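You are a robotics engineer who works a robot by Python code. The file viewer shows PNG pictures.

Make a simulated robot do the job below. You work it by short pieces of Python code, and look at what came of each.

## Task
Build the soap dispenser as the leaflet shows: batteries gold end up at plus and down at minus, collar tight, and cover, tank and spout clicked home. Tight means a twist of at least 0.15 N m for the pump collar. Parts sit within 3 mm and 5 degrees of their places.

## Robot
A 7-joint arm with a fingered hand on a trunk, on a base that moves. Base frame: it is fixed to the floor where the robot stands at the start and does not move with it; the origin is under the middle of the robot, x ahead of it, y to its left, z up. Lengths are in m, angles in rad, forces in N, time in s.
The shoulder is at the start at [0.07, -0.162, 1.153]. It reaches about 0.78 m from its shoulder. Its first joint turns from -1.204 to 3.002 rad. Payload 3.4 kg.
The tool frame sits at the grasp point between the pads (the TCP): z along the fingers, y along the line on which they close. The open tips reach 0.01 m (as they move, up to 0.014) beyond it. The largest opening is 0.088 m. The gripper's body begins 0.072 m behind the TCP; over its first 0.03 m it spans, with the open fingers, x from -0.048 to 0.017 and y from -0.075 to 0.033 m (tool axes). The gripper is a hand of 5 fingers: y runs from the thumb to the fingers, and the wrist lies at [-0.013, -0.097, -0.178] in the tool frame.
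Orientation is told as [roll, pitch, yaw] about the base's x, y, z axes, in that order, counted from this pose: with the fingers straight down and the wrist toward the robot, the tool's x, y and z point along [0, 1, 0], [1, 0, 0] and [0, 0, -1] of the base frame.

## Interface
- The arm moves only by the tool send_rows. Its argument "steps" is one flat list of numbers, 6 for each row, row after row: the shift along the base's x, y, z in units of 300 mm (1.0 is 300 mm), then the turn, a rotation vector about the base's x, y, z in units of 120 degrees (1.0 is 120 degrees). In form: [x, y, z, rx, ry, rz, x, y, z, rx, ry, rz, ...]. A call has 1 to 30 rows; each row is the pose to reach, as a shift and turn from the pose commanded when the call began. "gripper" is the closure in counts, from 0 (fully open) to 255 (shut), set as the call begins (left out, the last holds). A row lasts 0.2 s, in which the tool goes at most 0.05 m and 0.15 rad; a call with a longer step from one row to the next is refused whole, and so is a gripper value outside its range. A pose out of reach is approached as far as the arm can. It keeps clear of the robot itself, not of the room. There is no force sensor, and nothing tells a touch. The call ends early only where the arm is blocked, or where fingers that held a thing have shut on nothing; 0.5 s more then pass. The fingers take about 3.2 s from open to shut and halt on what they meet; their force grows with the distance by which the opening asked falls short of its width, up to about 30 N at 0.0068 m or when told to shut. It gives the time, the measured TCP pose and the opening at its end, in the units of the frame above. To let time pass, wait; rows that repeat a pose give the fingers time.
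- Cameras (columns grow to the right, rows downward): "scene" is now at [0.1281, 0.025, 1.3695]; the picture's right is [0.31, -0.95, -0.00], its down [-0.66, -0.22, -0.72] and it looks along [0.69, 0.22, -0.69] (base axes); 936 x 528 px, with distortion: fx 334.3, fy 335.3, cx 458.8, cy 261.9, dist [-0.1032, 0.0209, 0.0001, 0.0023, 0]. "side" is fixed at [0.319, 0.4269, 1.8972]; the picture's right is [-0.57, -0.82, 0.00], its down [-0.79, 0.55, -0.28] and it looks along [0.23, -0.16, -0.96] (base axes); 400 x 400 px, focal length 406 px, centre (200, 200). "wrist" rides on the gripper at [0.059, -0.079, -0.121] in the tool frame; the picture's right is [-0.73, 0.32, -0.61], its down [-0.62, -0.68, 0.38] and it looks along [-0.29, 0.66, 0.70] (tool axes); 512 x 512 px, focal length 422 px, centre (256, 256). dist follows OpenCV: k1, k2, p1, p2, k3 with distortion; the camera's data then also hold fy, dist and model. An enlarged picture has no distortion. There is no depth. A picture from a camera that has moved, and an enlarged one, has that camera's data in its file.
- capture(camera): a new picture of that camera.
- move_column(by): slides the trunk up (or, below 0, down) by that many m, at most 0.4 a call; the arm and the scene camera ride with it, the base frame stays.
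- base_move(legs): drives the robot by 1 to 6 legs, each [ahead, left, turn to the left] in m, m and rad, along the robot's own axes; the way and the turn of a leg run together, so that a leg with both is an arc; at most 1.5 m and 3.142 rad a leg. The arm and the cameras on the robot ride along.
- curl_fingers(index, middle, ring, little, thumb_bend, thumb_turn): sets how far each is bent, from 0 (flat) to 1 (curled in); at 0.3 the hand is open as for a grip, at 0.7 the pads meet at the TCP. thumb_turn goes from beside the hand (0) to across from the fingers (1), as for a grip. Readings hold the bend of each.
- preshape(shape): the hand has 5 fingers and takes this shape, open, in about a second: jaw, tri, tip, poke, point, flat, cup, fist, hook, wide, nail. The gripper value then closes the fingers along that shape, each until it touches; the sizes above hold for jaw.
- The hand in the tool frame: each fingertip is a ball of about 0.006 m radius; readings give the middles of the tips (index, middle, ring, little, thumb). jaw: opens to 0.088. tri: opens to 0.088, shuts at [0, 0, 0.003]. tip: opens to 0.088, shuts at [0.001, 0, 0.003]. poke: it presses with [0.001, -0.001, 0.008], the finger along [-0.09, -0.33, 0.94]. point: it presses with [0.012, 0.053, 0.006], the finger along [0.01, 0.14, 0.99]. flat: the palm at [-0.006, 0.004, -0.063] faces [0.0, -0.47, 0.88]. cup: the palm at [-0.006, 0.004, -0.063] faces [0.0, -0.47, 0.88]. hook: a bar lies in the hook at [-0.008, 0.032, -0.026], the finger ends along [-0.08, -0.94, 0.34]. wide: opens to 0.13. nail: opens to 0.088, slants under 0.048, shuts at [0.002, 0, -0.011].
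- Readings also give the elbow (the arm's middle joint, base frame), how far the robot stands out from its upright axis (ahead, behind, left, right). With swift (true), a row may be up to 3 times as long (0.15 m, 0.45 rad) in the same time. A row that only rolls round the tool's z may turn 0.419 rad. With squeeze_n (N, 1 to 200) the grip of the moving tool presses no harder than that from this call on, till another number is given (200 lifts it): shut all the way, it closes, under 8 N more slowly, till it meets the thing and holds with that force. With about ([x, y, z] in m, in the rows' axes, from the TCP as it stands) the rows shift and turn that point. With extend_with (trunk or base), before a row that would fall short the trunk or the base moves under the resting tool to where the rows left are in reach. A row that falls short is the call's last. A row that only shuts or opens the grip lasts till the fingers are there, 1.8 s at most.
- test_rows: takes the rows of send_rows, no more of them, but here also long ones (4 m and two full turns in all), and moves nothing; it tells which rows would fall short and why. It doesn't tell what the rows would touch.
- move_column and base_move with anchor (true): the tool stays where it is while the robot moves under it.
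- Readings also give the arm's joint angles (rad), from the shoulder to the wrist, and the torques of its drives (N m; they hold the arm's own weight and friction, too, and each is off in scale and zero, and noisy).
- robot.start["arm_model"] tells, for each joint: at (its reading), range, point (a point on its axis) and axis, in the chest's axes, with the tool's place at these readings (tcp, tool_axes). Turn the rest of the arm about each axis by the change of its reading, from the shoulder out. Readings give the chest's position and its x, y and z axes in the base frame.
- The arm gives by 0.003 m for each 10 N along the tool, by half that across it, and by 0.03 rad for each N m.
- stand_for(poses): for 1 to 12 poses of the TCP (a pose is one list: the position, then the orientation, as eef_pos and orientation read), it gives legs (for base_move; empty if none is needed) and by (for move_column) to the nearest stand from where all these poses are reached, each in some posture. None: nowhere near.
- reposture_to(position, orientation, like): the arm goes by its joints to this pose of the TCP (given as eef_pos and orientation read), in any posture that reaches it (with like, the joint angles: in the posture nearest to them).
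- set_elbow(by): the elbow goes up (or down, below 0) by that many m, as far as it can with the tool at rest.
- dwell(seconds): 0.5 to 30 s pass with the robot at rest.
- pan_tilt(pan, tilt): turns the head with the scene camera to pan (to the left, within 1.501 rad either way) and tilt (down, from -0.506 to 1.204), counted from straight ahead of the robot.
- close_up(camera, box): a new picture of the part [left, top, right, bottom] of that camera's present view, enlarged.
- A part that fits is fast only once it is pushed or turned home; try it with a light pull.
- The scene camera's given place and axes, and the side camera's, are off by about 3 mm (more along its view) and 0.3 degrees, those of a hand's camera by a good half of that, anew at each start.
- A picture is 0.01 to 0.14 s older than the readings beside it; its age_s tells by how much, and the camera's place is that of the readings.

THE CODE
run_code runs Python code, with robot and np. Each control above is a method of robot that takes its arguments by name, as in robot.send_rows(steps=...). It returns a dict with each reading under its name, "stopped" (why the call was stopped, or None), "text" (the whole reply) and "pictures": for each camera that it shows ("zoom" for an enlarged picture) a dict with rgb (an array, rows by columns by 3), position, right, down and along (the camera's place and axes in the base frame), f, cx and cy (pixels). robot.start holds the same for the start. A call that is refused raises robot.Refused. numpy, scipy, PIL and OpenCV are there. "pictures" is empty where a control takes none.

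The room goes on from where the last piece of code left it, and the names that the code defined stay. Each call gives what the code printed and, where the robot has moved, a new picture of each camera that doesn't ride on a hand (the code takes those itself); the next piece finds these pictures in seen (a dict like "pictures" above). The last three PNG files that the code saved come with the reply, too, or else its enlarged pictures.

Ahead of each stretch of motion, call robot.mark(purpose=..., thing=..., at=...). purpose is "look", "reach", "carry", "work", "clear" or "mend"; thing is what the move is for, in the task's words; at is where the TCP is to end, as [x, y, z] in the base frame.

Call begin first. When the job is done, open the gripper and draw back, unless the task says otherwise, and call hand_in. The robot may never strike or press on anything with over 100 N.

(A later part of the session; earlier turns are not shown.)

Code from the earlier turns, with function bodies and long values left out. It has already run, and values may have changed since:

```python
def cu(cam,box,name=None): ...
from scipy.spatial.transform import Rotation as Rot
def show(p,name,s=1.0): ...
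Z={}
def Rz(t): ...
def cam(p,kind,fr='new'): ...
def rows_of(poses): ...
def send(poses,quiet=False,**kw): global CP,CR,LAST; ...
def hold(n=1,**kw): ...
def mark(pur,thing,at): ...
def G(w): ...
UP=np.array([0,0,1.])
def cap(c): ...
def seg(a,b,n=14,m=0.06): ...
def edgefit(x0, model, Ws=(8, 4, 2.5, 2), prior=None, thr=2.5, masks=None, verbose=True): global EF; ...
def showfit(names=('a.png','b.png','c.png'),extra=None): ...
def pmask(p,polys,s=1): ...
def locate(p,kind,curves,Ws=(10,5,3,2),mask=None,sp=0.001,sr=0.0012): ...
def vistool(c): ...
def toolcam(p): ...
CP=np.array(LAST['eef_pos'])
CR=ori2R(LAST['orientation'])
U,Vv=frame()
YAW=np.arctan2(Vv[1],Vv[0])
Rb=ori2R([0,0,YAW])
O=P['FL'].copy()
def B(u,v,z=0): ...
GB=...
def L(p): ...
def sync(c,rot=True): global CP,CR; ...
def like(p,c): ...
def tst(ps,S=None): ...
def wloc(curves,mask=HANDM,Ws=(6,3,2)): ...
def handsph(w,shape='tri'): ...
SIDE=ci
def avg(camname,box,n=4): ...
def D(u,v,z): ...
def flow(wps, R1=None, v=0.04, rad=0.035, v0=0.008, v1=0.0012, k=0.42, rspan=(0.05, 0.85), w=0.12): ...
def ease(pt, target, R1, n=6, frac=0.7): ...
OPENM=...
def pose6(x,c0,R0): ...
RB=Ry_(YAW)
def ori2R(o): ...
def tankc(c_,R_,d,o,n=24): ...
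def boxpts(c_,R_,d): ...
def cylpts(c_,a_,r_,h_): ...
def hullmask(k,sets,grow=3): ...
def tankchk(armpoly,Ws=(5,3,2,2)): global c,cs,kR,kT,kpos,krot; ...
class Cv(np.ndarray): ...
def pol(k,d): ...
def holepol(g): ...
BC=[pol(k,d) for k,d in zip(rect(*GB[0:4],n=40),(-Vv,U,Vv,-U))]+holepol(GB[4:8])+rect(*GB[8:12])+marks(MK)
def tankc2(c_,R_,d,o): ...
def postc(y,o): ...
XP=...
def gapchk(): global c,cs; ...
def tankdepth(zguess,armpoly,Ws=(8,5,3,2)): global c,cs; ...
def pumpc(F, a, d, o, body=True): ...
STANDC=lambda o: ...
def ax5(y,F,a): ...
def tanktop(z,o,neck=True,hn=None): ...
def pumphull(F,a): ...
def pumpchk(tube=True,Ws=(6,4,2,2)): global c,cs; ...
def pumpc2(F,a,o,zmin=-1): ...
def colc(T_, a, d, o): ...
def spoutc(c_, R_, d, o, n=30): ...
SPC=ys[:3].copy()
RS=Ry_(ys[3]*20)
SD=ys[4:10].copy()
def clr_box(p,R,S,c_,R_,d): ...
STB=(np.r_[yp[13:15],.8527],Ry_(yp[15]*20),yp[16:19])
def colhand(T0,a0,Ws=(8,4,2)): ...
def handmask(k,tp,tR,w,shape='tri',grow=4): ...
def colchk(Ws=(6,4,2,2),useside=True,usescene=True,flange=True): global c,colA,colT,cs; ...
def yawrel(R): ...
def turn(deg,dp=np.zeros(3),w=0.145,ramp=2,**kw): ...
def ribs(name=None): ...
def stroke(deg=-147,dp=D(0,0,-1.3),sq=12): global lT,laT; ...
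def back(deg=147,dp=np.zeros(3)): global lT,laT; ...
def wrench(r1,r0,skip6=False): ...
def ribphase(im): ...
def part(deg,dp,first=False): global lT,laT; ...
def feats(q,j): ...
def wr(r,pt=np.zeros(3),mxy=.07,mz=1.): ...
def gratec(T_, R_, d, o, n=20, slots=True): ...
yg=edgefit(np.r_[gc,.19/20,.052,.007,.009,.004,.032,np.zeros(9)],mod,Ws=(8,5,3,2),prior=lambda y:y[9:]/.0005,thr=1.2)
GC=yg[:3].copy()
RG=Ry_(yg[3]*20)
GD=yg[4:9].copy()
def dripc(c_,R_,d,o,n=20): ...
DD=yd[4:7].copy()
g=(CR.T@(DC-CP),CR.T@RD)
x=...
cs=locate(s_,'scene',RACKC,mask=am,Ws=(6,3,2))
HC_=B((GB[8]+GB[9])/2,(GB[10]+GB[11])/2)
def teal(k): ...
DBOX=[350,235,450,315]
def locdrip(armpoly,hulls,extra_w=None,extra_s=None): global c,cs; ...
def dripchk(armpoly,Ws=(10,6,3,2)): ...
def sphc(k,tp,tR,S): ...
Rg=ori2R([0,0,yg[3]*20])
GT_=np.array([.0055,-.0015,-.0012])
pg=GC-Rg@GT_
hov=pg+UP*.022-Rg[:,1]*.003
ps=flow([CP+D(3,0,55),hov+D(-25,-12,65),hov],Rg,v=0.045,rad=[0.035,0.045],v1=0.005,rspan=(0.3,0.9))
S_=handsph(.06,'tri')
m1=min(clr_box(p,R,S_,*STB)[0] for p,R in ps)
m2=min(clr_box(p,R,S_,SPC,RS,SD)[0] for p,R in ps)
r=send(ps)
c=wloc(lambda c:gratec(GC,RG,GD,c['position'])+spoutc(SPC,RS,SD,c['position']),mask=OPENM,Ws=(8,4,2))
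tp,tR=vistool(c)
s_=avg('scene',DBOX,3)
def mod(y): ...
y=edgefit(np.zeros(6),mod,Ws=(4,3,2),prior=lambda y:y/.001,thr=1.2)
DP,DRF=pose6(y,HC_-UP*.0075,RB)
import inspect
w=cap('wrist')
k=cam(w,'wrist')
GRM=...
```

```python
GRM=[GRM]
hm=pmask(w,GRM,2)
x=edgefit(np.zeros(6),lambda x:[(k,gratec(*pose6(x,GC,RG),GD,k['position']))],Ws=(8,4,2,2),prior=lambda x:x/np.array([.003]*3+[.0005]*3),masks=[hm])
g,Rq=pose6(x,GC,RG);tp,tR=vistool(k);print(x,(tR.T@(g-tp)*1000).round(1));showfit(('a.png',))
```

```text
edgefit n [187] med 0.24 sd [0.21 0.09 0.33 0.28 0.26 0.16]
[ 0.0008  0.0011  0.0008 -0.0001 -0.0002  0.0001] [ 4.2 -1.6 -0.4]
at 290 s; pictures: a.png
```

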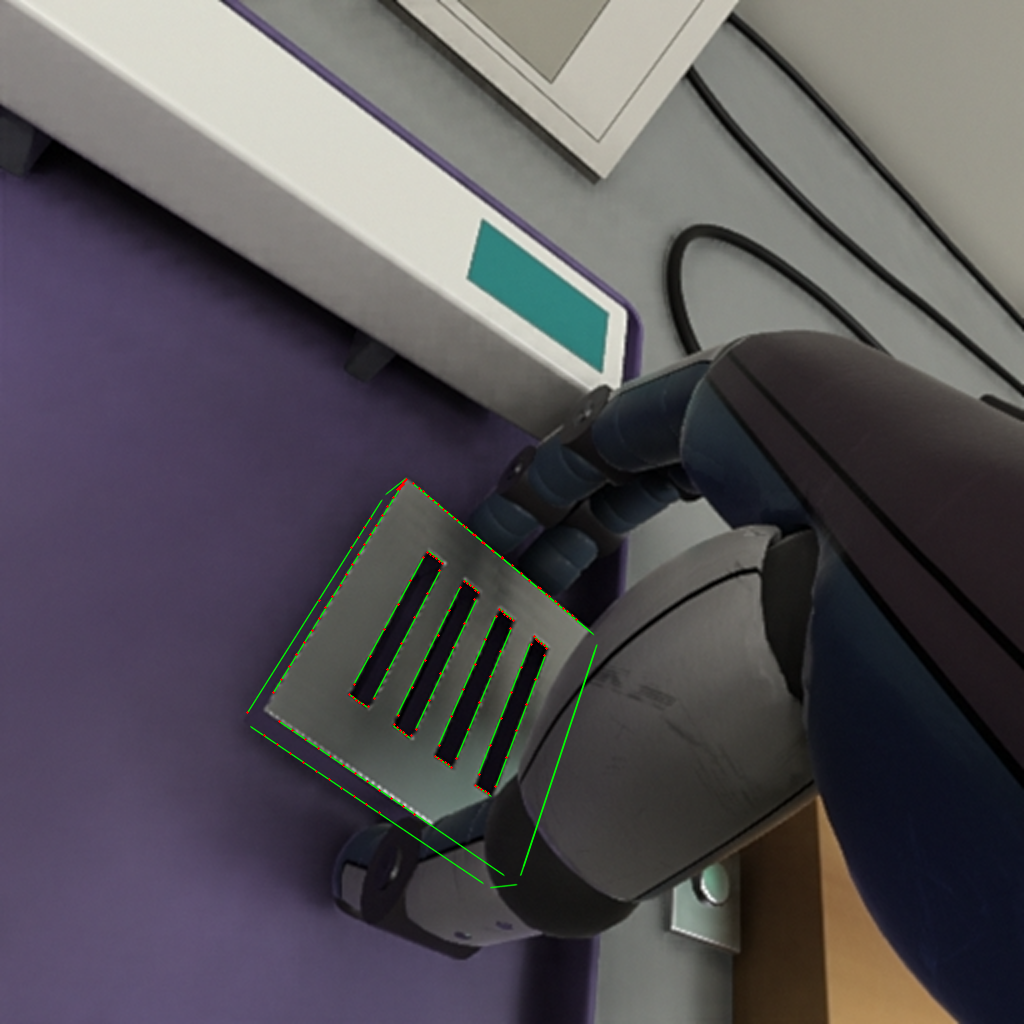

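```python
r=hold(1,gripper=G(0.044),squeeze_n=12)
print({k:v for k,v in r.items() if k not in('pictures','text')})
w=cap('wrist');k=cam(w,'wrist')
x=edgefit(x,lambda x:[(k,gratec(*pose6(x,GC,RG),GD,k['position']))],Ws=(8,4,2,2),prior=lambda x:x/np.array([.003]*3+[.002]*3),masks=[hm])
g,Rq=pose6(x,GC,RG);tp,tR=vistool(k);print(x,(tR.T@(g-tp)*1000).round(1));showfit(('a.png',))
```

```text
t 291.3 cmd [0.7587 0.0606 0.8645] err mm [-0.3  2.8  1.6] rot [-0.005  0.001 -0.002] w 0.0458 tq [8.66, 6.15, 2.68, -1.34, 0.07, 0.45, 0.0]
{'stopped': None, 'time': 291.3, 'eef_pos': [0.7584, 0.0634, 0.8661], 'orientation': [-0.005, 0.002, 0.18], 'gripper_width': 0.0458, 'shape': 'tri', 'bend': [0.48, 0.48, 0.99, 1.0, 0.51, 1.0], 'fingertips': [[0.008, 0.0306, 0.003], [-0.008, 0.0297, 0.003], [-0.0205, -0.0063, -0.0504], [-0.031, -0.0073, -0.0564], [-0.0004, -0.0301, 0.002]], 'joint angles': [1.045, 1.138, -1.698, 0.717, 2.278, -0.407, -0.538], 'joint torques': [8.66, 6.15, 2.68, -1.34, 0.07, 0.45, 0.0], 'elbow': [0.4392, 0.0784, 1.1759], "joints allow a turn about the tool's z of": [0.0, -0.175], 'trunk travel left (down, up)': [-0.741, 0.199], 'robot x, y, heading': [0.073, 0.3796, 0.443], 'stands out': [0.54, 0.261, 0.261, 0.635], 'chest position': [0.075, 0.3784, 1.2566], 'chest axes': [[0.905, 0.4253, -0.0005], [-0.4253, 0.905, 0.0027], [0.0016, -0.0022, 1.0]], 'head pan, tilt': [-0.351, 0.92]}
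edgefit n [178] med 0.24 sd [0.24 0.1  0.37 0.35 0.32 0.18]
[ 0.0011  0.0011  0.0007 -0.0002  0.     -0.0005] [ 4.4 -1.2 -0.6]
at 291 s; pictures: scene, side, a.png
```

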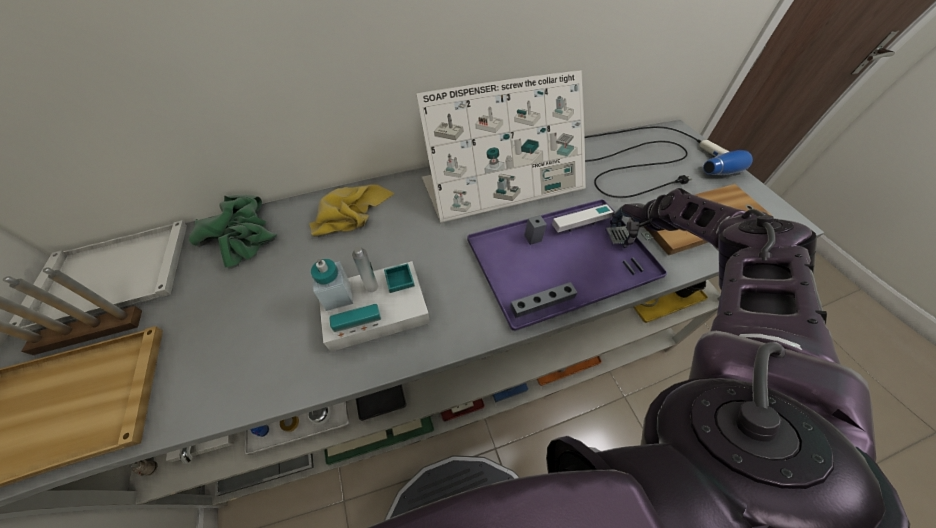

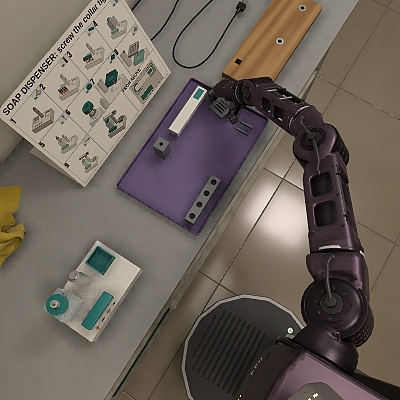

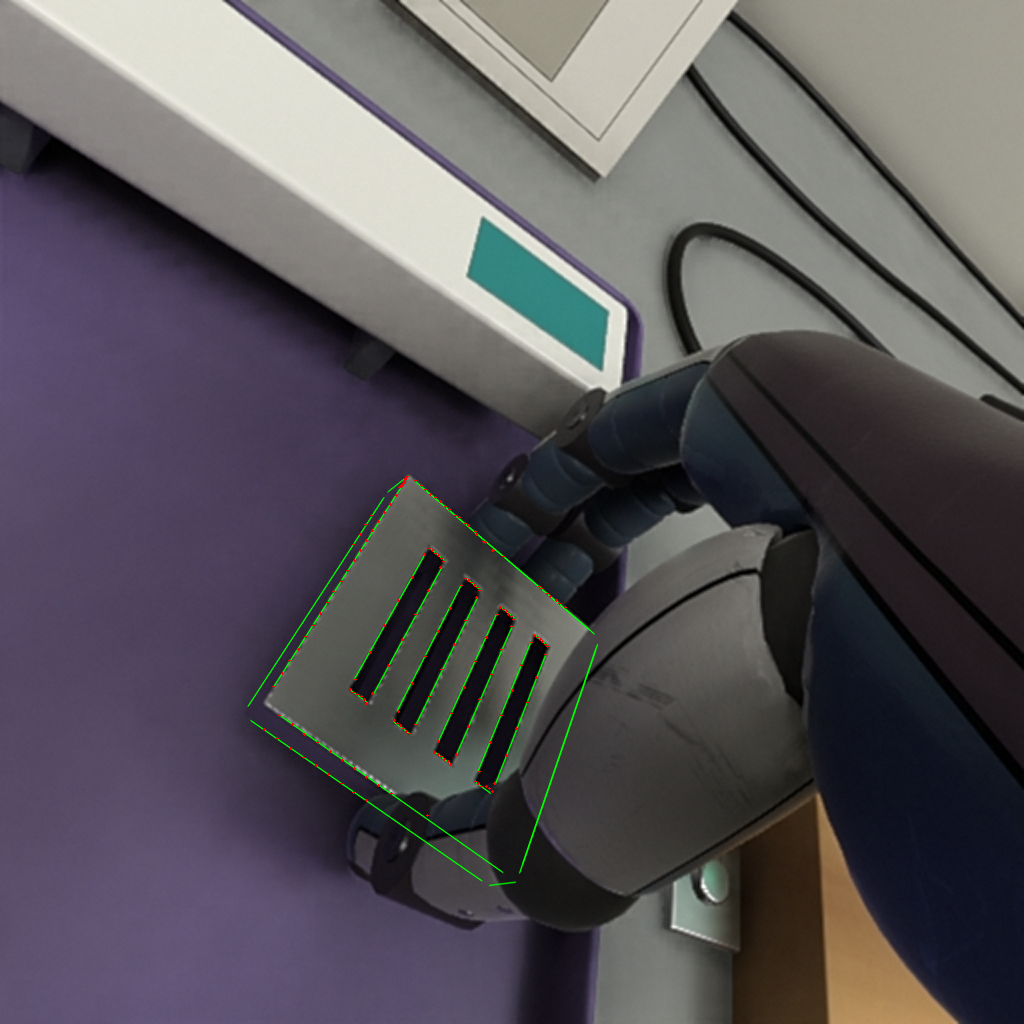

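```python
GTOOL=tR.T@(g-tp);GRT=tR.T@Rq
GFIN=DP+UP*(DD[1]+GD[1]);print('final top',L(GFIN),STB)
Rh=Rz(YAW)@ori2R([0,0,0]) if False else Rb
print('grate rot in tool rel nominal',Rot.from_matrix(Rb@GRT@DRF.T).as_rotvec(), Rot.from_matrix(DRF).as_rotvec(),Rot.from_matrix(RB).as_rotvec())
mark('carry','grate',GFIN-Rb@GTOOL)
p0=CP.copy()
send([(p0+UP*z,CR) for z in(.004,.011,.022,.036,.05)])
w=cap('wrist');kt=toolcam(w)
xg=edgefit(np.zeros(6),lambda x:[(kt,gratec(*pose6(x,GTOOL,GRT),GD,kt['position']))],Ws=(8,4,2,2),prior=lambda x:x/np.array([.003]*3+[.002]*3),masks=[hm])
print(xg*1000);showfit(('a.png',));W_SP1=w
```

```text
final top [166.0906  94.6209  19.482 ] (array([0.7371, 0.2765, 0.8527]), array([[ 0.4157,  0.9095,  0.    ],
       [-0.9095,  0.4157,  0.    ],
       [ 0.    ,  0.    ,  1.    ]]), array([0.0318, 0.0319, 0.0604]))
grate rot in tool rel nominal [ 0.005   0.0005 -0.0076] [-0.0024 -0.0033 -1.1668] [ 0.      0.     -1.1649]
t 292.8 cmd [0.7587 0.0606 0.9145] err mm [-1.4 -0.3  1.1] rot [-0.007  0.001 -0.002] w 0.0461 tq [7.56, 2.47, 3.54, -1.51, 0.13, 0.43, -0.03]
edgefit n [176] med 0.22 sd [0.13 0.22 0.36 0.29 0.36 0.17]
[-0.0912 -0.2652  0.0096 -0.1179 -0.1056 -0.451 ]
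at 293 s; pictures: scene, side, a.png
```

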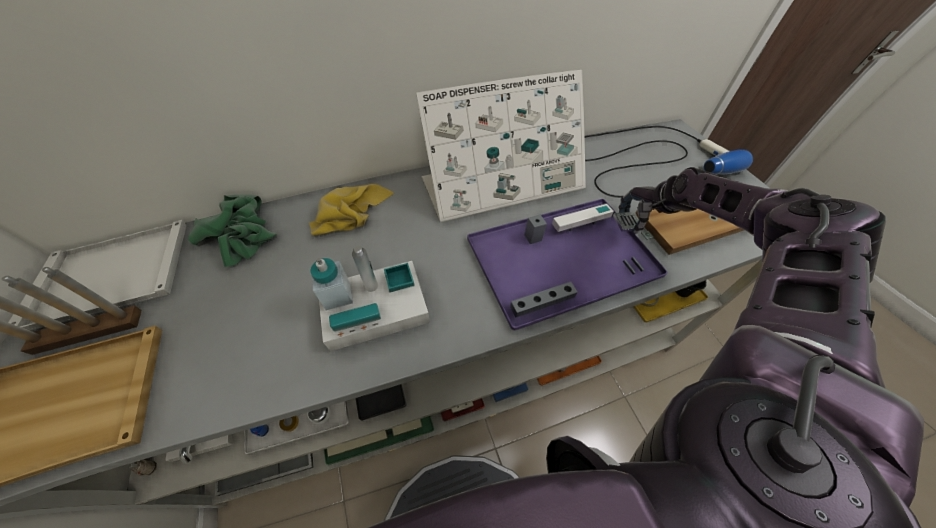

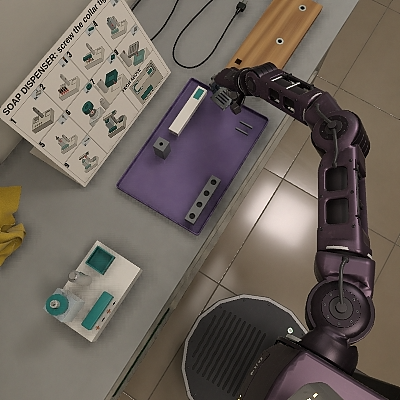

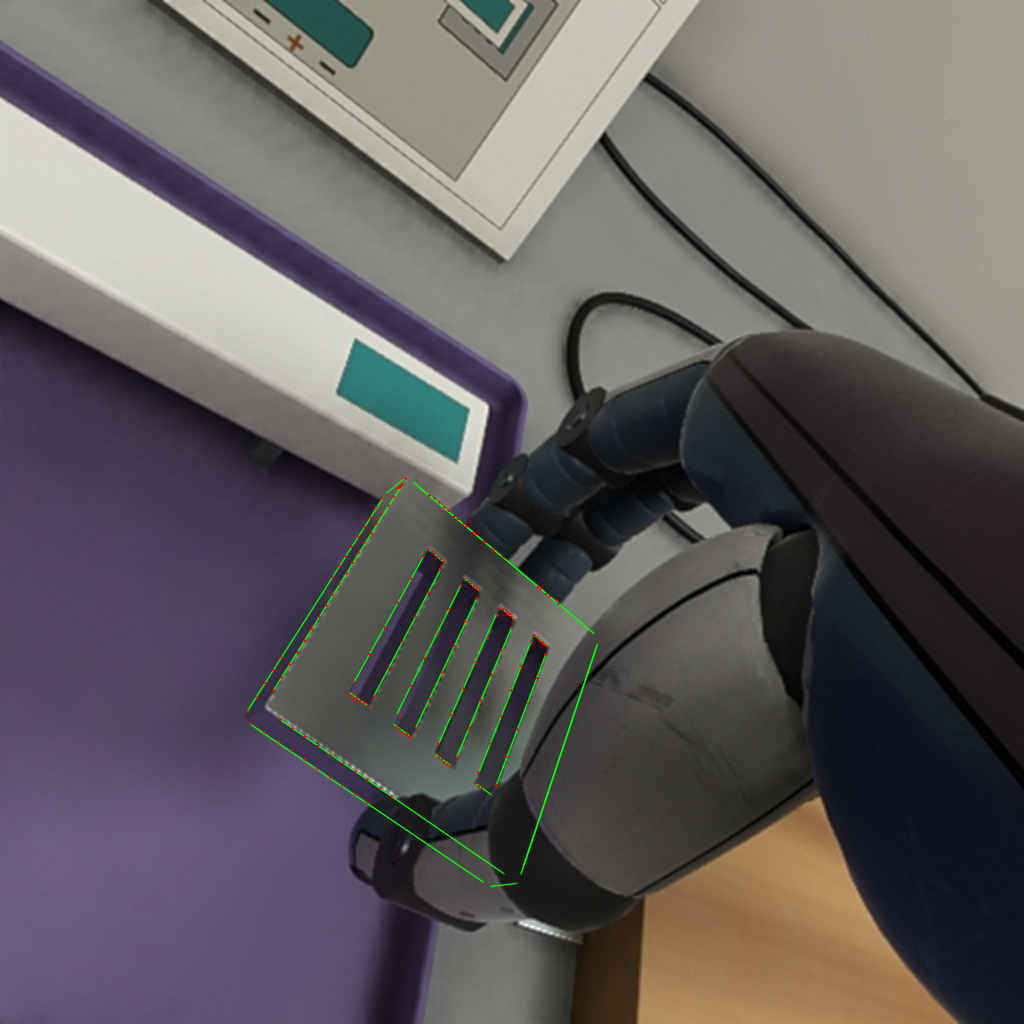

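```python
GTOOL,GRT=pose6(xg,GTOOL,GRT)
R1=DRF@GRT.T;print(Rot.from_matrix(R1@Rb.T).as_rotvec())
tgt=GFIN+UP*0.016-R1@GTOOL
ps=flow([np.array([CP[0]-.004,CP[1]+.008,0.958]),np.array([tgt[0]+.004,tgt[1]-.01,0.958]),tgt],R1,v=0.04,rad=0.04)
print(len(ps));print(tst(ps,None) if False else robot.test_rows(steps=rows_of(ps[:30]))['text'][:400])
send(ps)
w=cap('wrist');show(w,'a.png',2);s_=avg('scene',DBOX,2);show(s_,'b.png',1.4)
```

```text
[-0.004   0.0024 -0.0014]
23
every row is in reach
fingertips at the last pose, as now bent (base frame): [[0.595, 0.583, 0.924], [0.601, 0.569, 0.924], [0.575, 0.543, 0.982], [0.578, 0.533, 0.986], [0.543, 0.552, 0.925]]
t 298.4 cmd [0.5713 0.5617 0.9256] err mm [-0.9  1.5  1.8] rot [-0.001 -0.003 -0.   ] w 0.0461 tq [12.48, 0.26, 4.34, 0.84, -0.58, 0.03, -0.01]
at 298 s; pictures: scene, side, a.png, b.png
```

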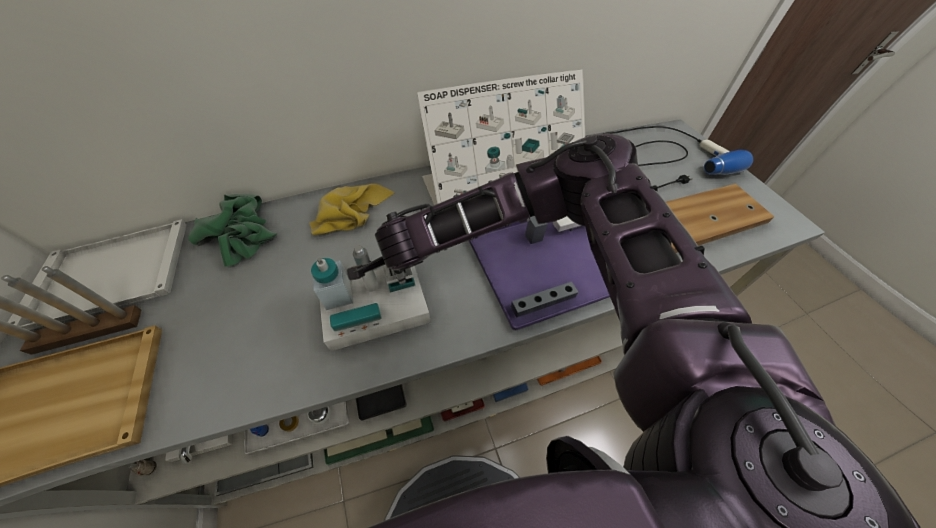

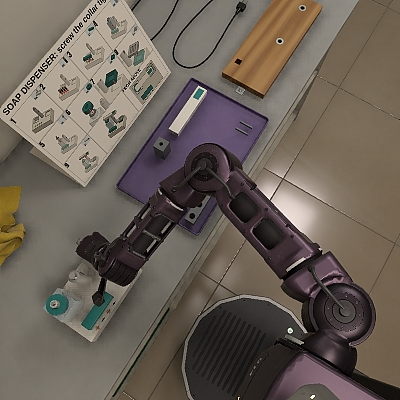

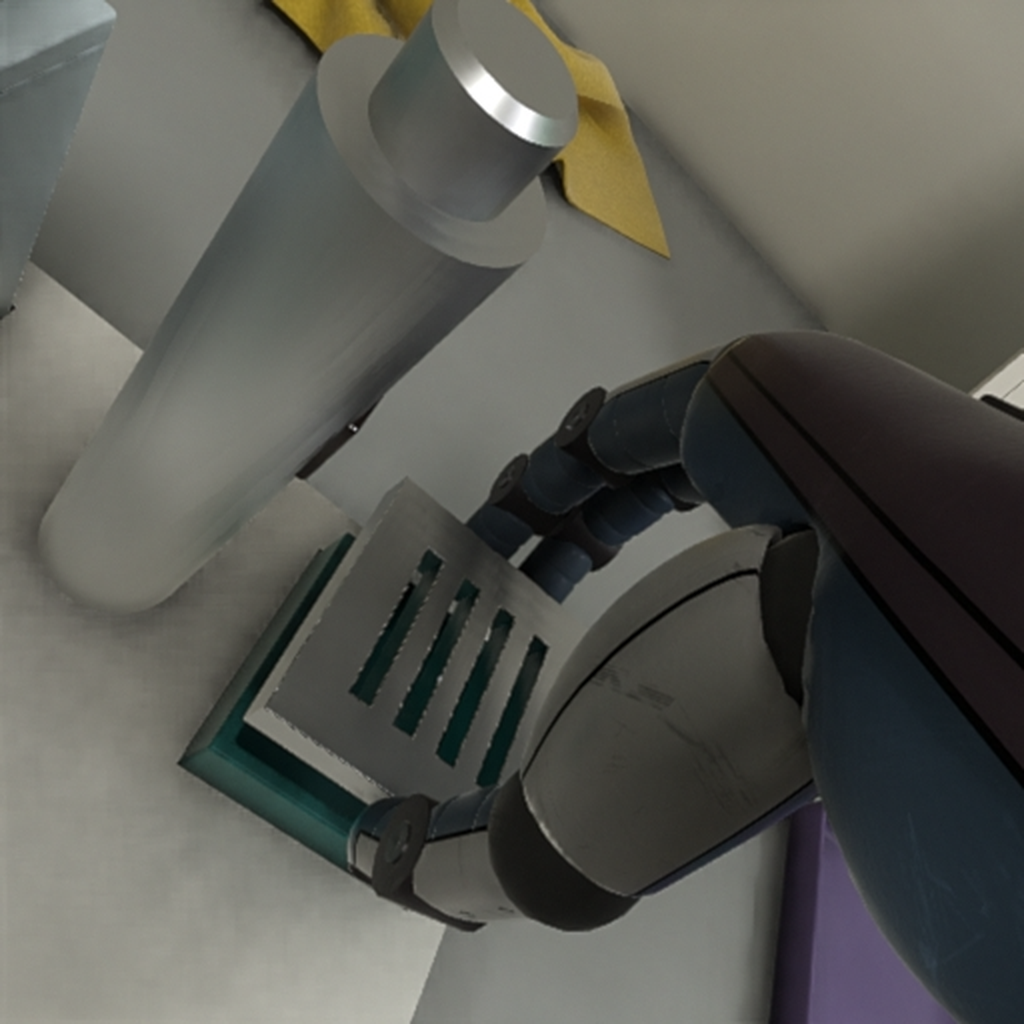

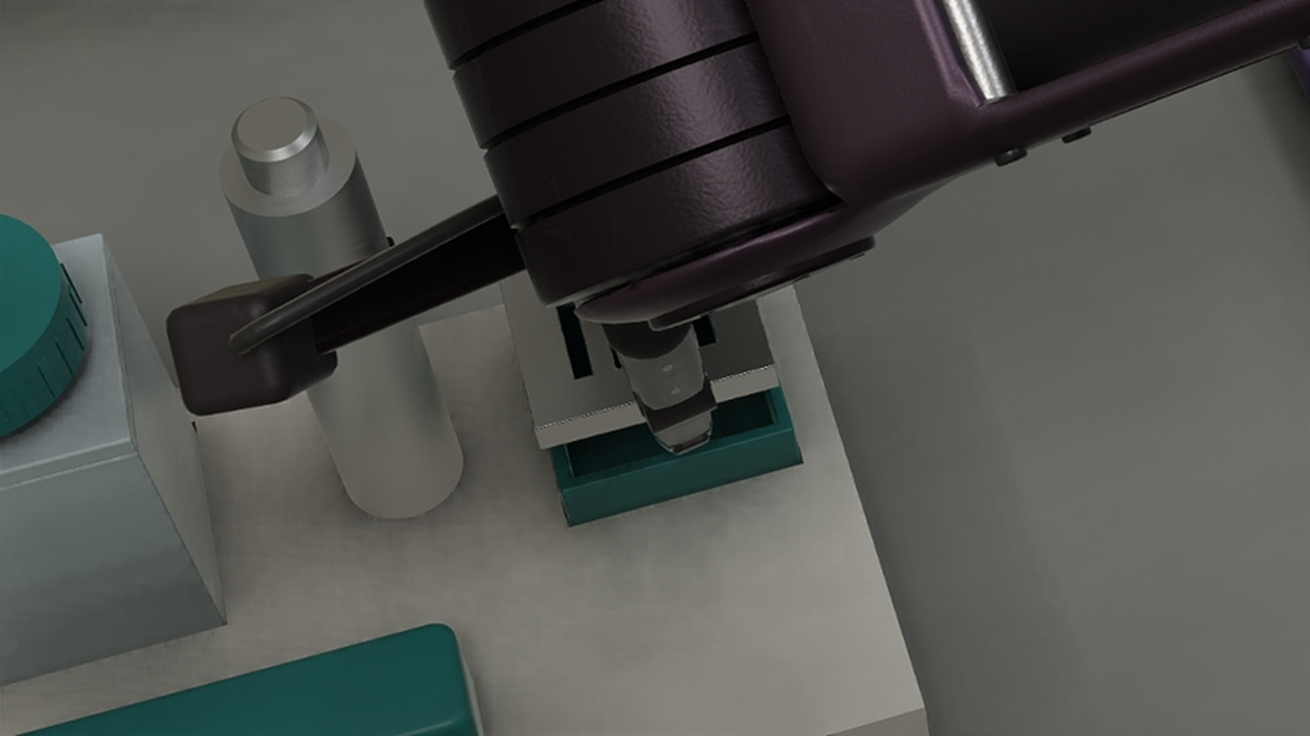

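```python
GRM2=[[(462,522),(500,462),(600,380),(720,330),(800,325),(1024,390),(1024,1024),(900,1024),(810,810),(600,940),(470,940),(375,900),(340,865),(350,812),(390,790),(435,795),(495,780),(520,750),(545,680),(575,625),(560,605),(515,570)]]
ARM4=[[(420,0),(1310,0),(1310,60),(1100,145),(880,255),(720,320),(722,440),(680,460),(640,430),(600,330),(545,310),(520,275),(340,355),(340,385),(195,422),(160,315),(250,272),(320,270),(495,190)]]
def locgrate(armpoly):
    global c,cs,GW,GWR
    w=cap('wrist');k=cam(w,'wrist');hm=pmask(w,GRM2,2);tp,tR=vistool(k)
    s_=avg('scene',DBOX,3);ks=cam(s_,'scene');sm=pmask(s_,armpoly,1.4)
    g0,R0=tp+tR@GTOOL,tR@GRT
    def gm(k,gr=3): return hullmask(k,[boxpts(g0-R0[:,2]*GD[1],R0,[GD[0],GD[0],GD[1]])],gr)
    def tray(o):
        a=DD[0]/2;b=DD[2]/2;P_=lambda x,y,z:DP+DRF@np.array([x,y,z])
        zt=DD[1]
        return [pol(seg(P_(-a,-a,.0078),P_(a,-a,.0078),20),Vv),seg(P_(-b,-b,zt),P_(b,-b,zt),20),seg(P_(-b,-b,zt),P_(-b,b,zt),20),seg(P_(-a,-a,zt),P_(a,-a,zt),20),seg(P_(-a,-a,zt),P_(-a,a,zt),20),pol(seg(P_(a,-a,.009),P_(a,-a,zt),6),-U),pol(seg(P_(a,-a,zt),P_(a,a,zt),20),-U)]
    cv=[pol(seg(B(.069,GB[3]),B(.091,GB[3]),12),Vv),pol(seg(B(.128,GB[3]),B(.134,GB[3]),6),Vv),pol(seg(B(GB[1],.02),B(GB[1],.06),20),U)]+postc(XP,k['position'])
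    c=locate(w,'wrist',cv,mask=hm|gm(k),Ws=(8,5,3,2))
    tp,tR=vistool(c);g0,R0=tp+tR@GTOOL,tR@GRT
    cs=locate(s_,'scene',[BC[0],pol(seg(B(GB[1],.0),B(GB[1],.1),30),U)]+postc(XP,ks['position'])+tray(0),mask=sm|gm(ks,5),Ws=(6,3,2))
    showfit(('c.png',))
    c=locate(w,'wrist',cv+tray(0)[:5],mask=hm|gm(c),Ws=(8,5,3,2));showfit(('d.png',))
    tp,tR=vistool(c);g0,R0=tp+tR@GTOOL,tR@GRT
    x=edgefit(np.zeros(6),lambda x:[(q,gratec(*pose6(x,g0,R0),GD,q['position'])) for q in(c,cs)],Ws=(6,4,2,2),prior=lambda x:x/np.array([.003]*3+[.002]*3),masks=[hm,sm])
    GW,GWR=pose6(x,g0,R0);print('x',(x*1000).round(2))
    print('grate-final (u,v,z mm)',(RB.T@(GW-GFIN)*1000).round(2),'rot',(RB.T@Rot.from_matrix(GWR@DRF.T).as_rotvec()).round(4))
    showfit(('a.png','b.png'),extra=tray(0))
locgrate(ARM4)
```

```text
edgefit n [124] med 0.26 sd [0.09 0.13 0.17 1.02 0.91 0.93]
 loc wrist [0.8 0.4 0.5 0.6 0.6 0.5]
edgefit n [172] med 0.23 sd [0.57 0.54 0.45 0.8  0.83 0.74]
 loc scene [-0.1  0.  -0.4 -0.5  0.1 -0.1]
edgefit n [166] med 0.24 sd [0.09 0.13 0.13 0.94 0.81 0.83]
 loc wrist [0.8 0.3 0.7 0.9 0.1 0.4]
edgefit n [177, 119] med 0.24 sd [0.11 0.04 0.16 0.27 0.23 0.1 ]
x [-0.06 -0.03  0.09  0.44  0.13  0.26]
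grate-final (u,v,z mm) [-1.4   0.64 16.83] rot [0.0028 0.0058 0.0041]
at 298 s; pictures: d.png, a.png, b.png
```

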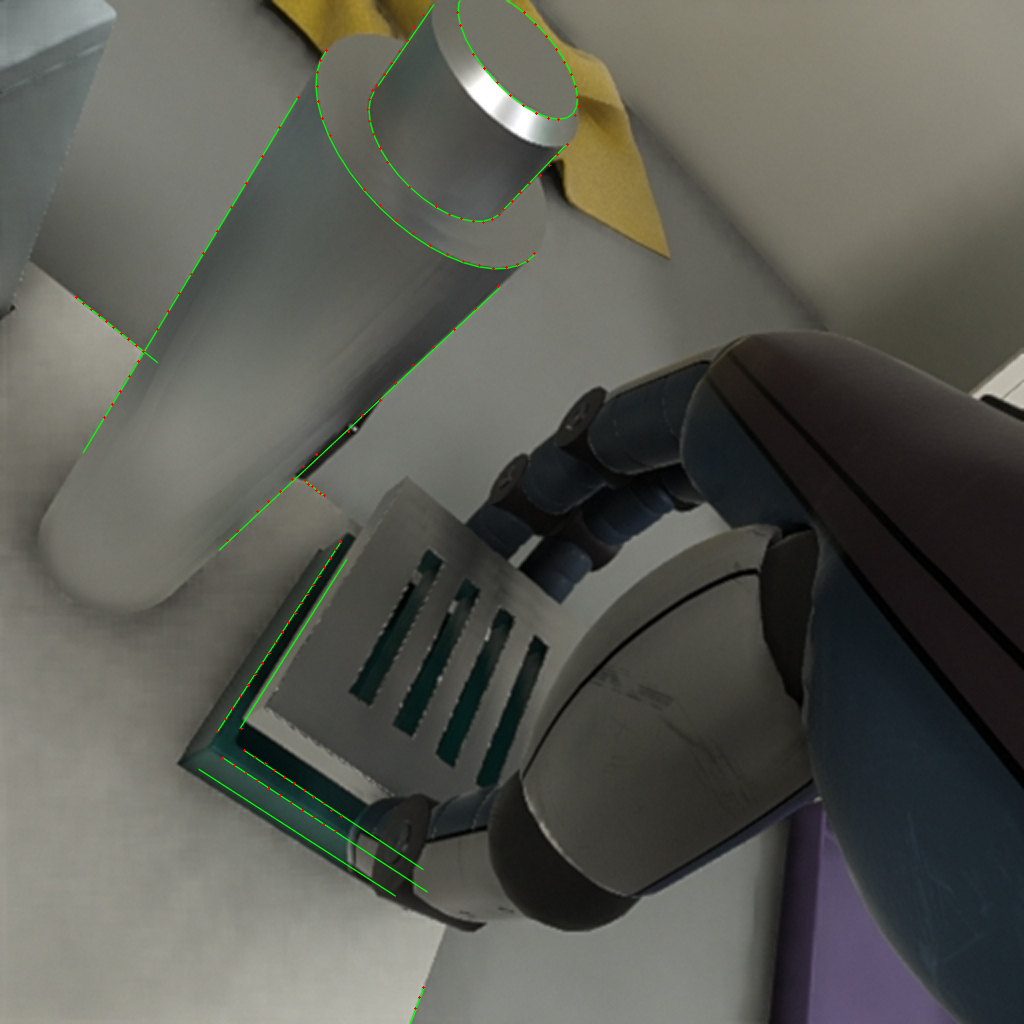

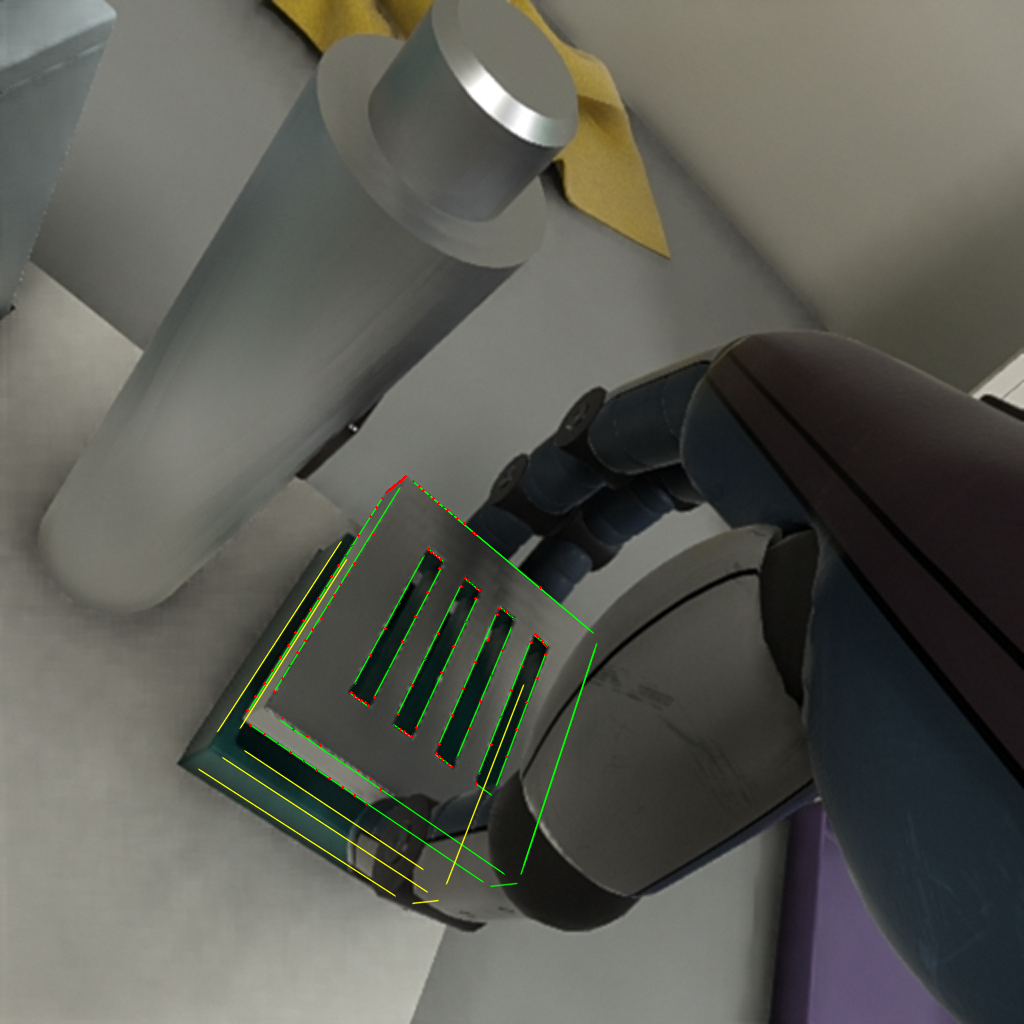

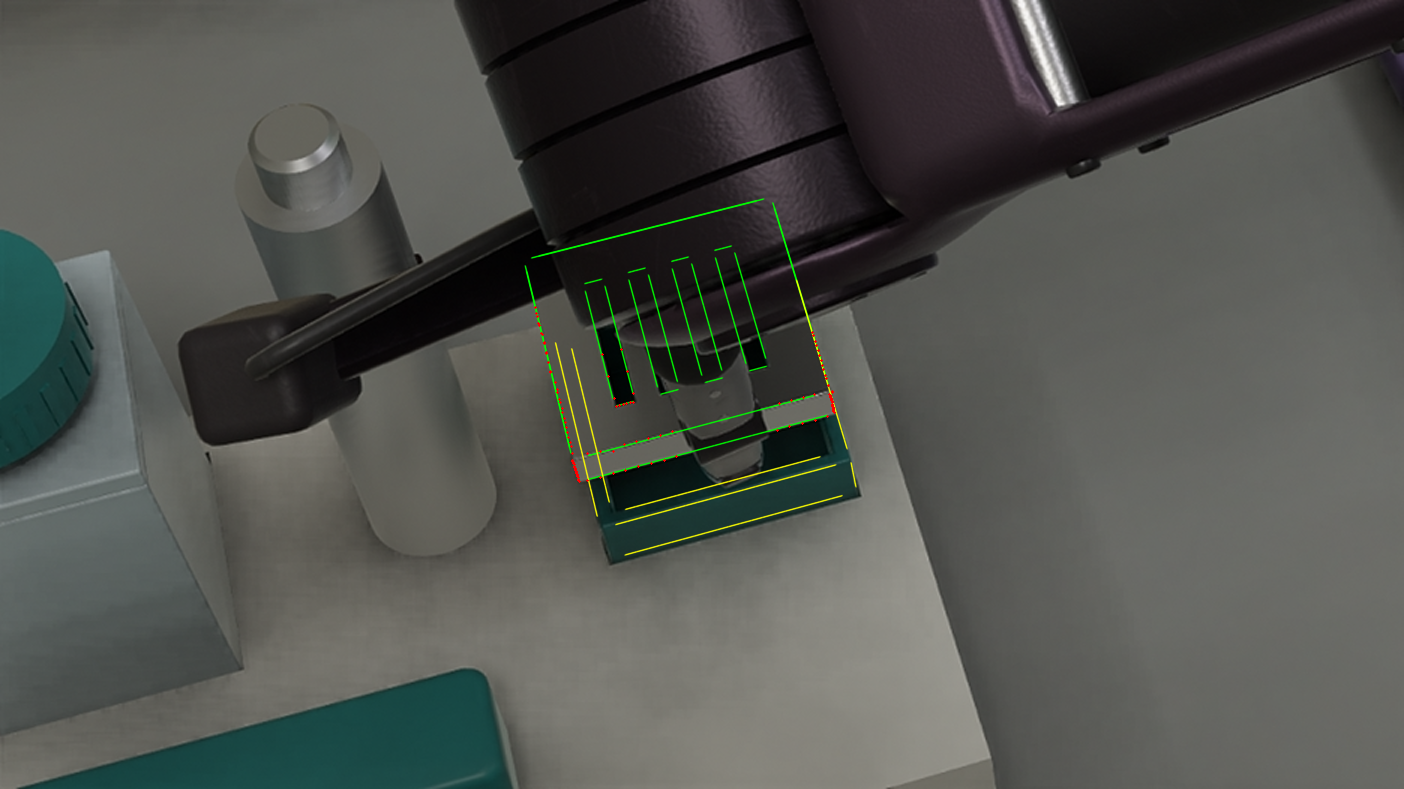

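```python
def shift(d,n=5,frac=0.6,**kw):
    return send(ease(np.zeros(3),CP+d,CR,n,frac),**kw)
r0=shift(GFIN+UP*0.007-GW,5)
locgrate([[(x_+2,y_+(22 if y_>0 else 0)) for x_,y_ in ARM4[0]]]+ARM4)
```

```text
t 299.6 cmd [0.5713 0.5602 0.9158] err mm [0.  2.4 1. ] rot [-0.001 -0.003 -0.   ] w 0.0461 tq [12.78, -0.52, 4.43, 0.34, -0.54, 0.02, -0.04]
edgefit n [90] med 0.25 sd [0.1  0.14 0.2  1.04 0.94 0.94]
 loc wrist [-1.2  0.2  0.2  0.6  0.5  0.3]
edgefit n [137] med 0.24 sd [0.59 0.57 0.5  0.88 0.86 0.76]
 loc scene [-0.1  0.2 -0.1 -0.2  0.1 -0.3]
edgefit n [113] med 0.23 sd [0.1  0.13 0.15 0.99 0.87 0.83]
 loc wrist [-1.3  0.1  0.4  0.6  0.   0.2]
edgefit n [182, 121] med 0.24 sd [0.11 0.04 0.17 0.25 0.23 0.1 ]
x [ 0.01 -0.01 -0.03  0.5   0.19  0.22]
grate-final (u,v,z mm) [-0.13 -0.04  6.28] rot [0.0017 0.007  0.0025]
at 300 s; pictures: scene, side, d.png, a.png, b.png
```

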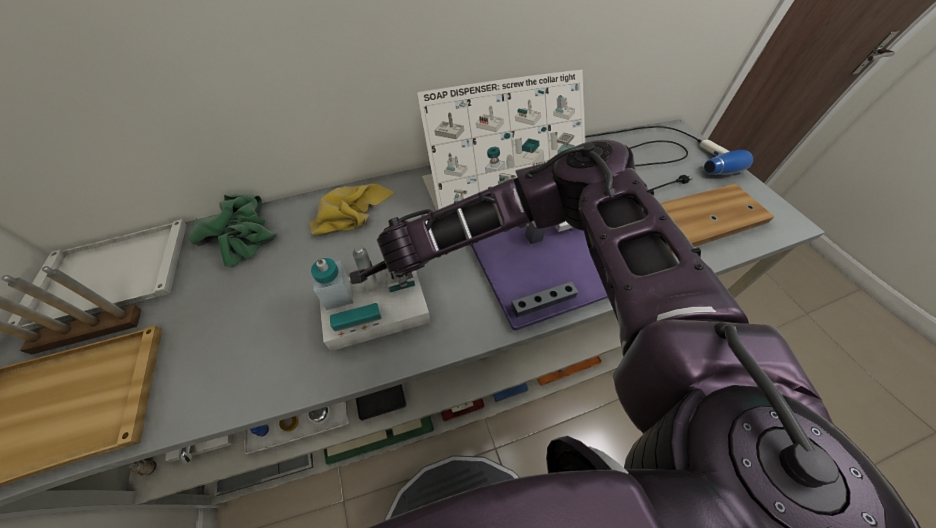

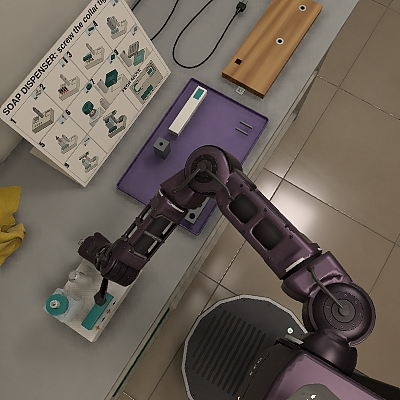

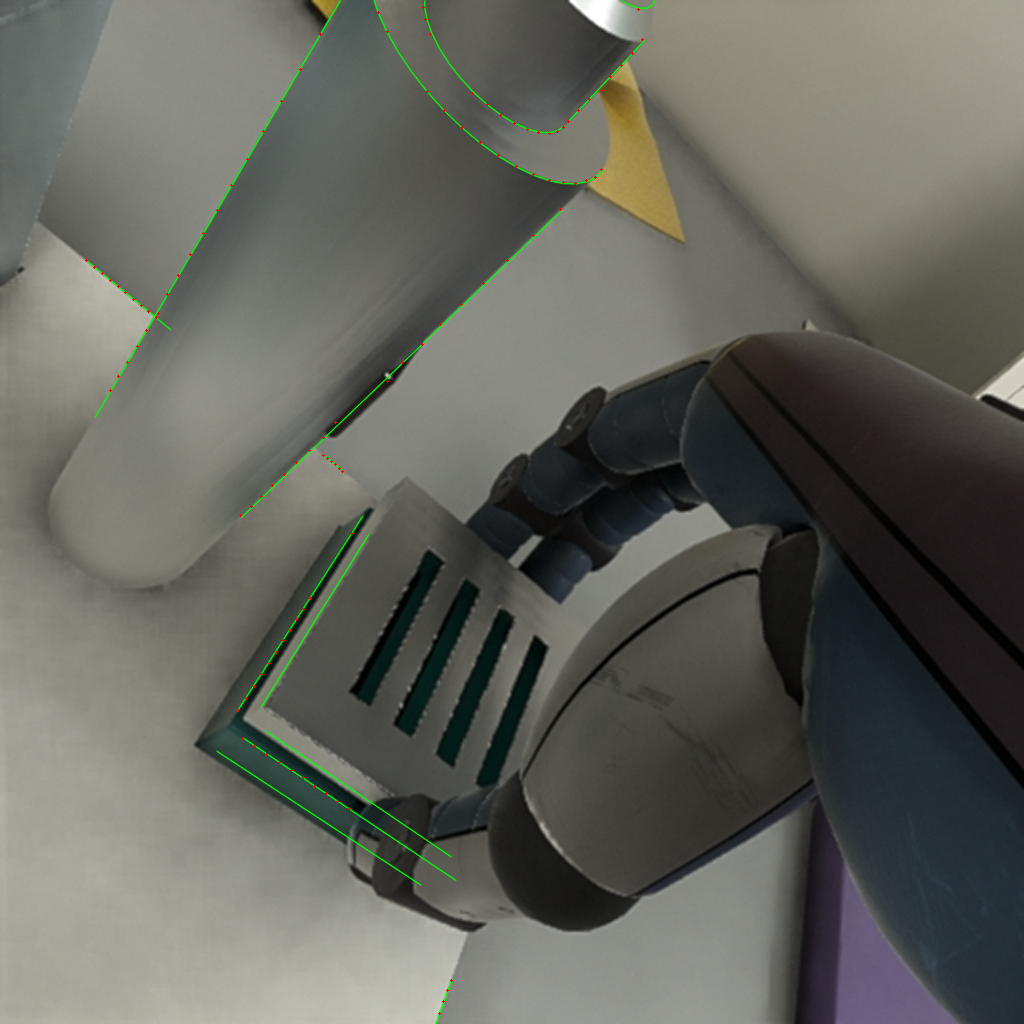

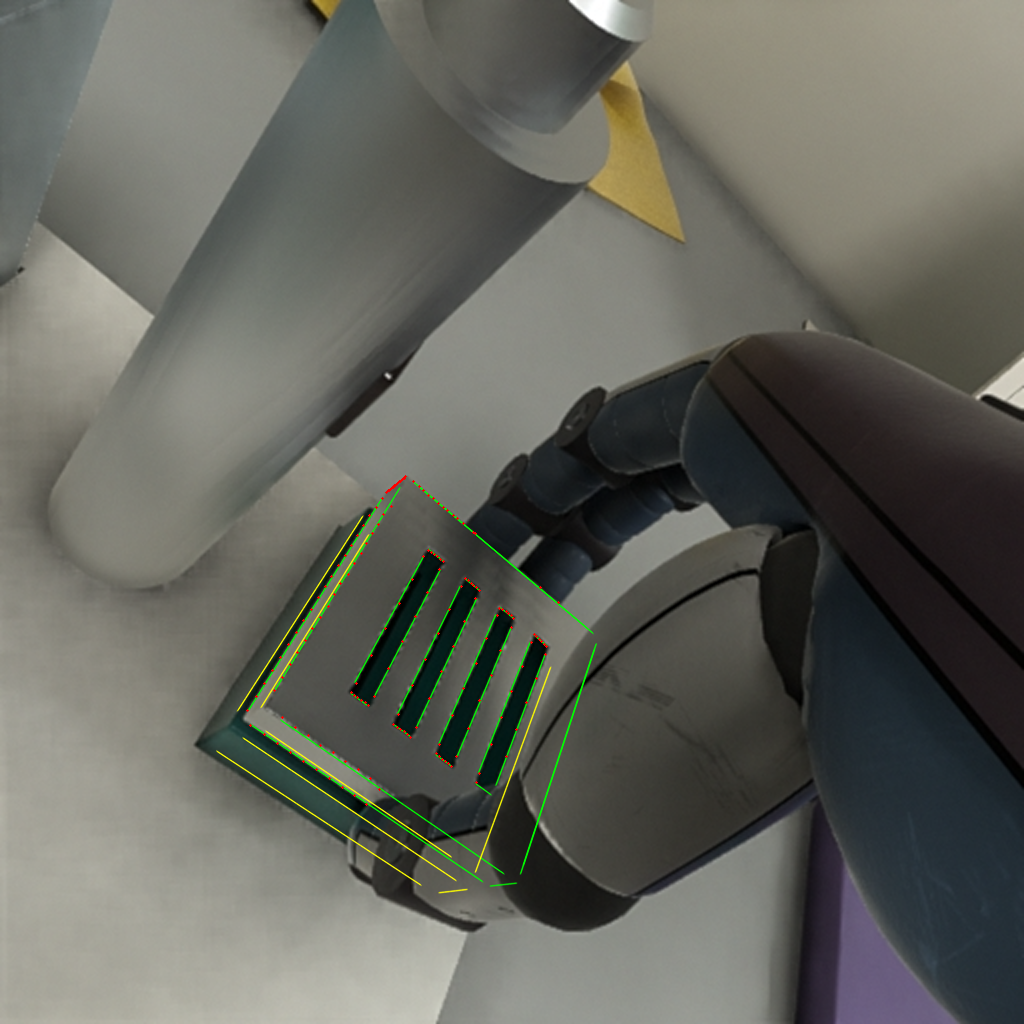

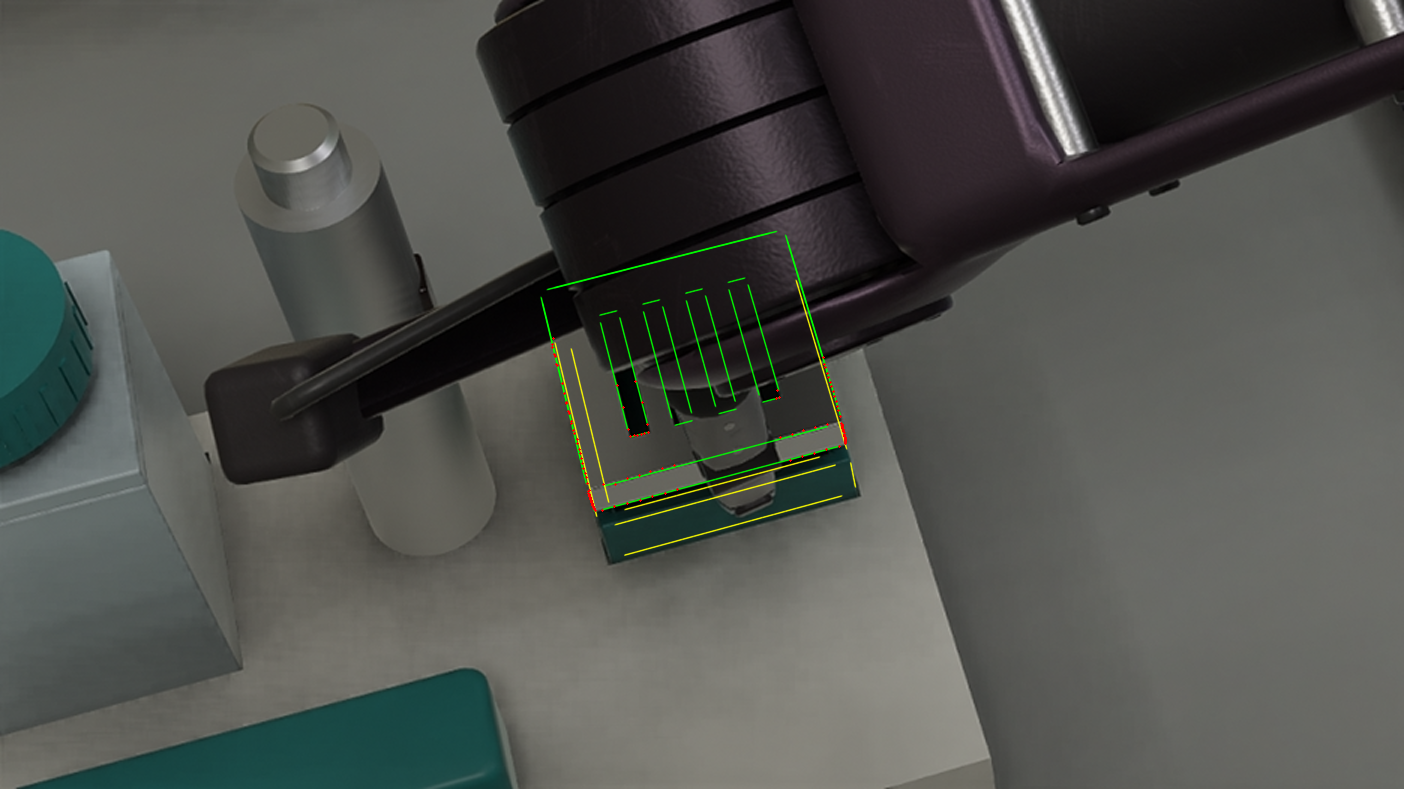

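```python
r1=shift(GFIN-UP*0.0004-GW,4)
print(wr(r0).round(2),wr(r1).round(2))
locgrate([[(x_+18,y_+(62 if y_>0 else 0)) for x_,y_ in ARM4[0]],[(x_+40,y_+(90 if y_>0 else 0)) for x_,y_ in ARM4[0][11:]]]+ARM4)
```

```text
t 300.9 cmd [0.5714 0.5601 0.9091] err mm [-1.3  1.9  1.5] rot [-0.001 -0.003 -0.   ] w 0.0456 tq [11.64, -0.12, 4.05, 0.85, -0.43, -0.07, 0.03]
Traceback (most recent call last):
  File "code167", line 2, in <module>
    print(wr(r0).round(2),wr(r1).round(2))
          ^^^^^^^^^^^^
AttributeError: 'tuple' object has no attribute 'round'. Did you mean: 'count'?
at 301 s; pictures: scene, side
```

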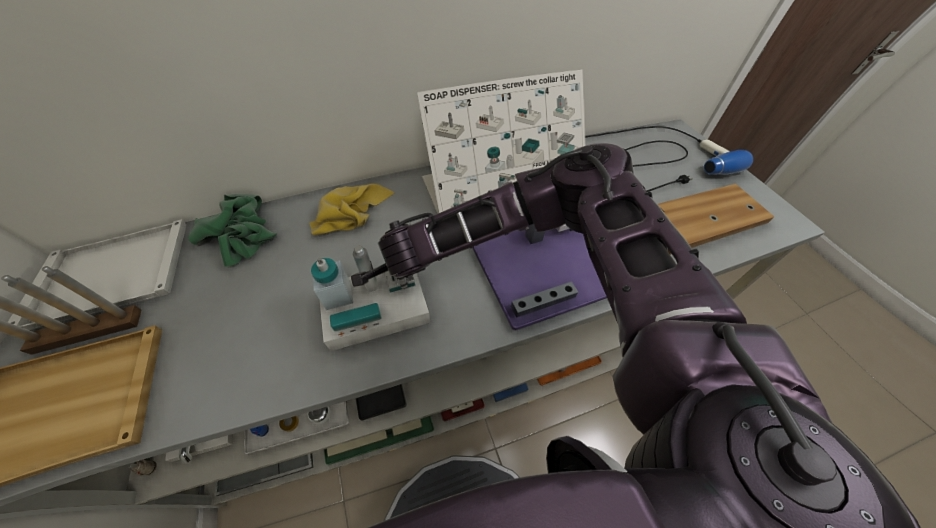

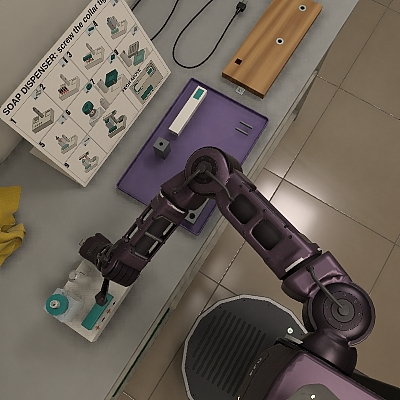

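```python
print(wr(r0),wr(r1))
locgrate([[(x_+18,y_+(62 if y_>0 else 0)) for x_,y_ in ARM4[0]],[(x_+40,y_+(90 if y_>0 else 0)) for x_,y_ in ARM4[0][11:]]]+ARM4)
show(cs,'c.png',1.5)
```

```text
(array([ 0.19, -0.69,  0.1 ,  0.03,  0.01, -0.06]), np.float64(0.054)) (array([ 0.02,  0.52,  0.55, -0.04,  0.01,  0.03]), np.float64(0.053))
edgefit n [81] med 0.23 sd [0.11 0.15 0.19 1.04 0.97 0.93]
 loc wrist [-0.4  0.1 -0.2  0.4  0.4  0.1]
edgefit n [116] med 0.2 sd [0.59 0.58 0.5  0.91 0.88 0.76]
 loc scene [-0.1  0.2 -0.2  0.   0.1 -0.4]
edgefit n [81] med 0.22 sd [0.11 0.15 0.19 1.04 0.97 0.93]
 loc wrist [-0.4  0.1 -0.2  0.4  0.4  0.1]
edgefit n [171, 100] med 0.24 sd [0.13 0.04 0.18 0.28 0.24 0.12]
x [ 0.16 -0.08  0.31  0.21  0.71  0.25]
grate-final (u,v,z mm) [ 0.32 -0.82  0.68] rot [-0.0087  0.0058  0.0026]
at 301 s; pictures: a.png, b.png, c.png
```

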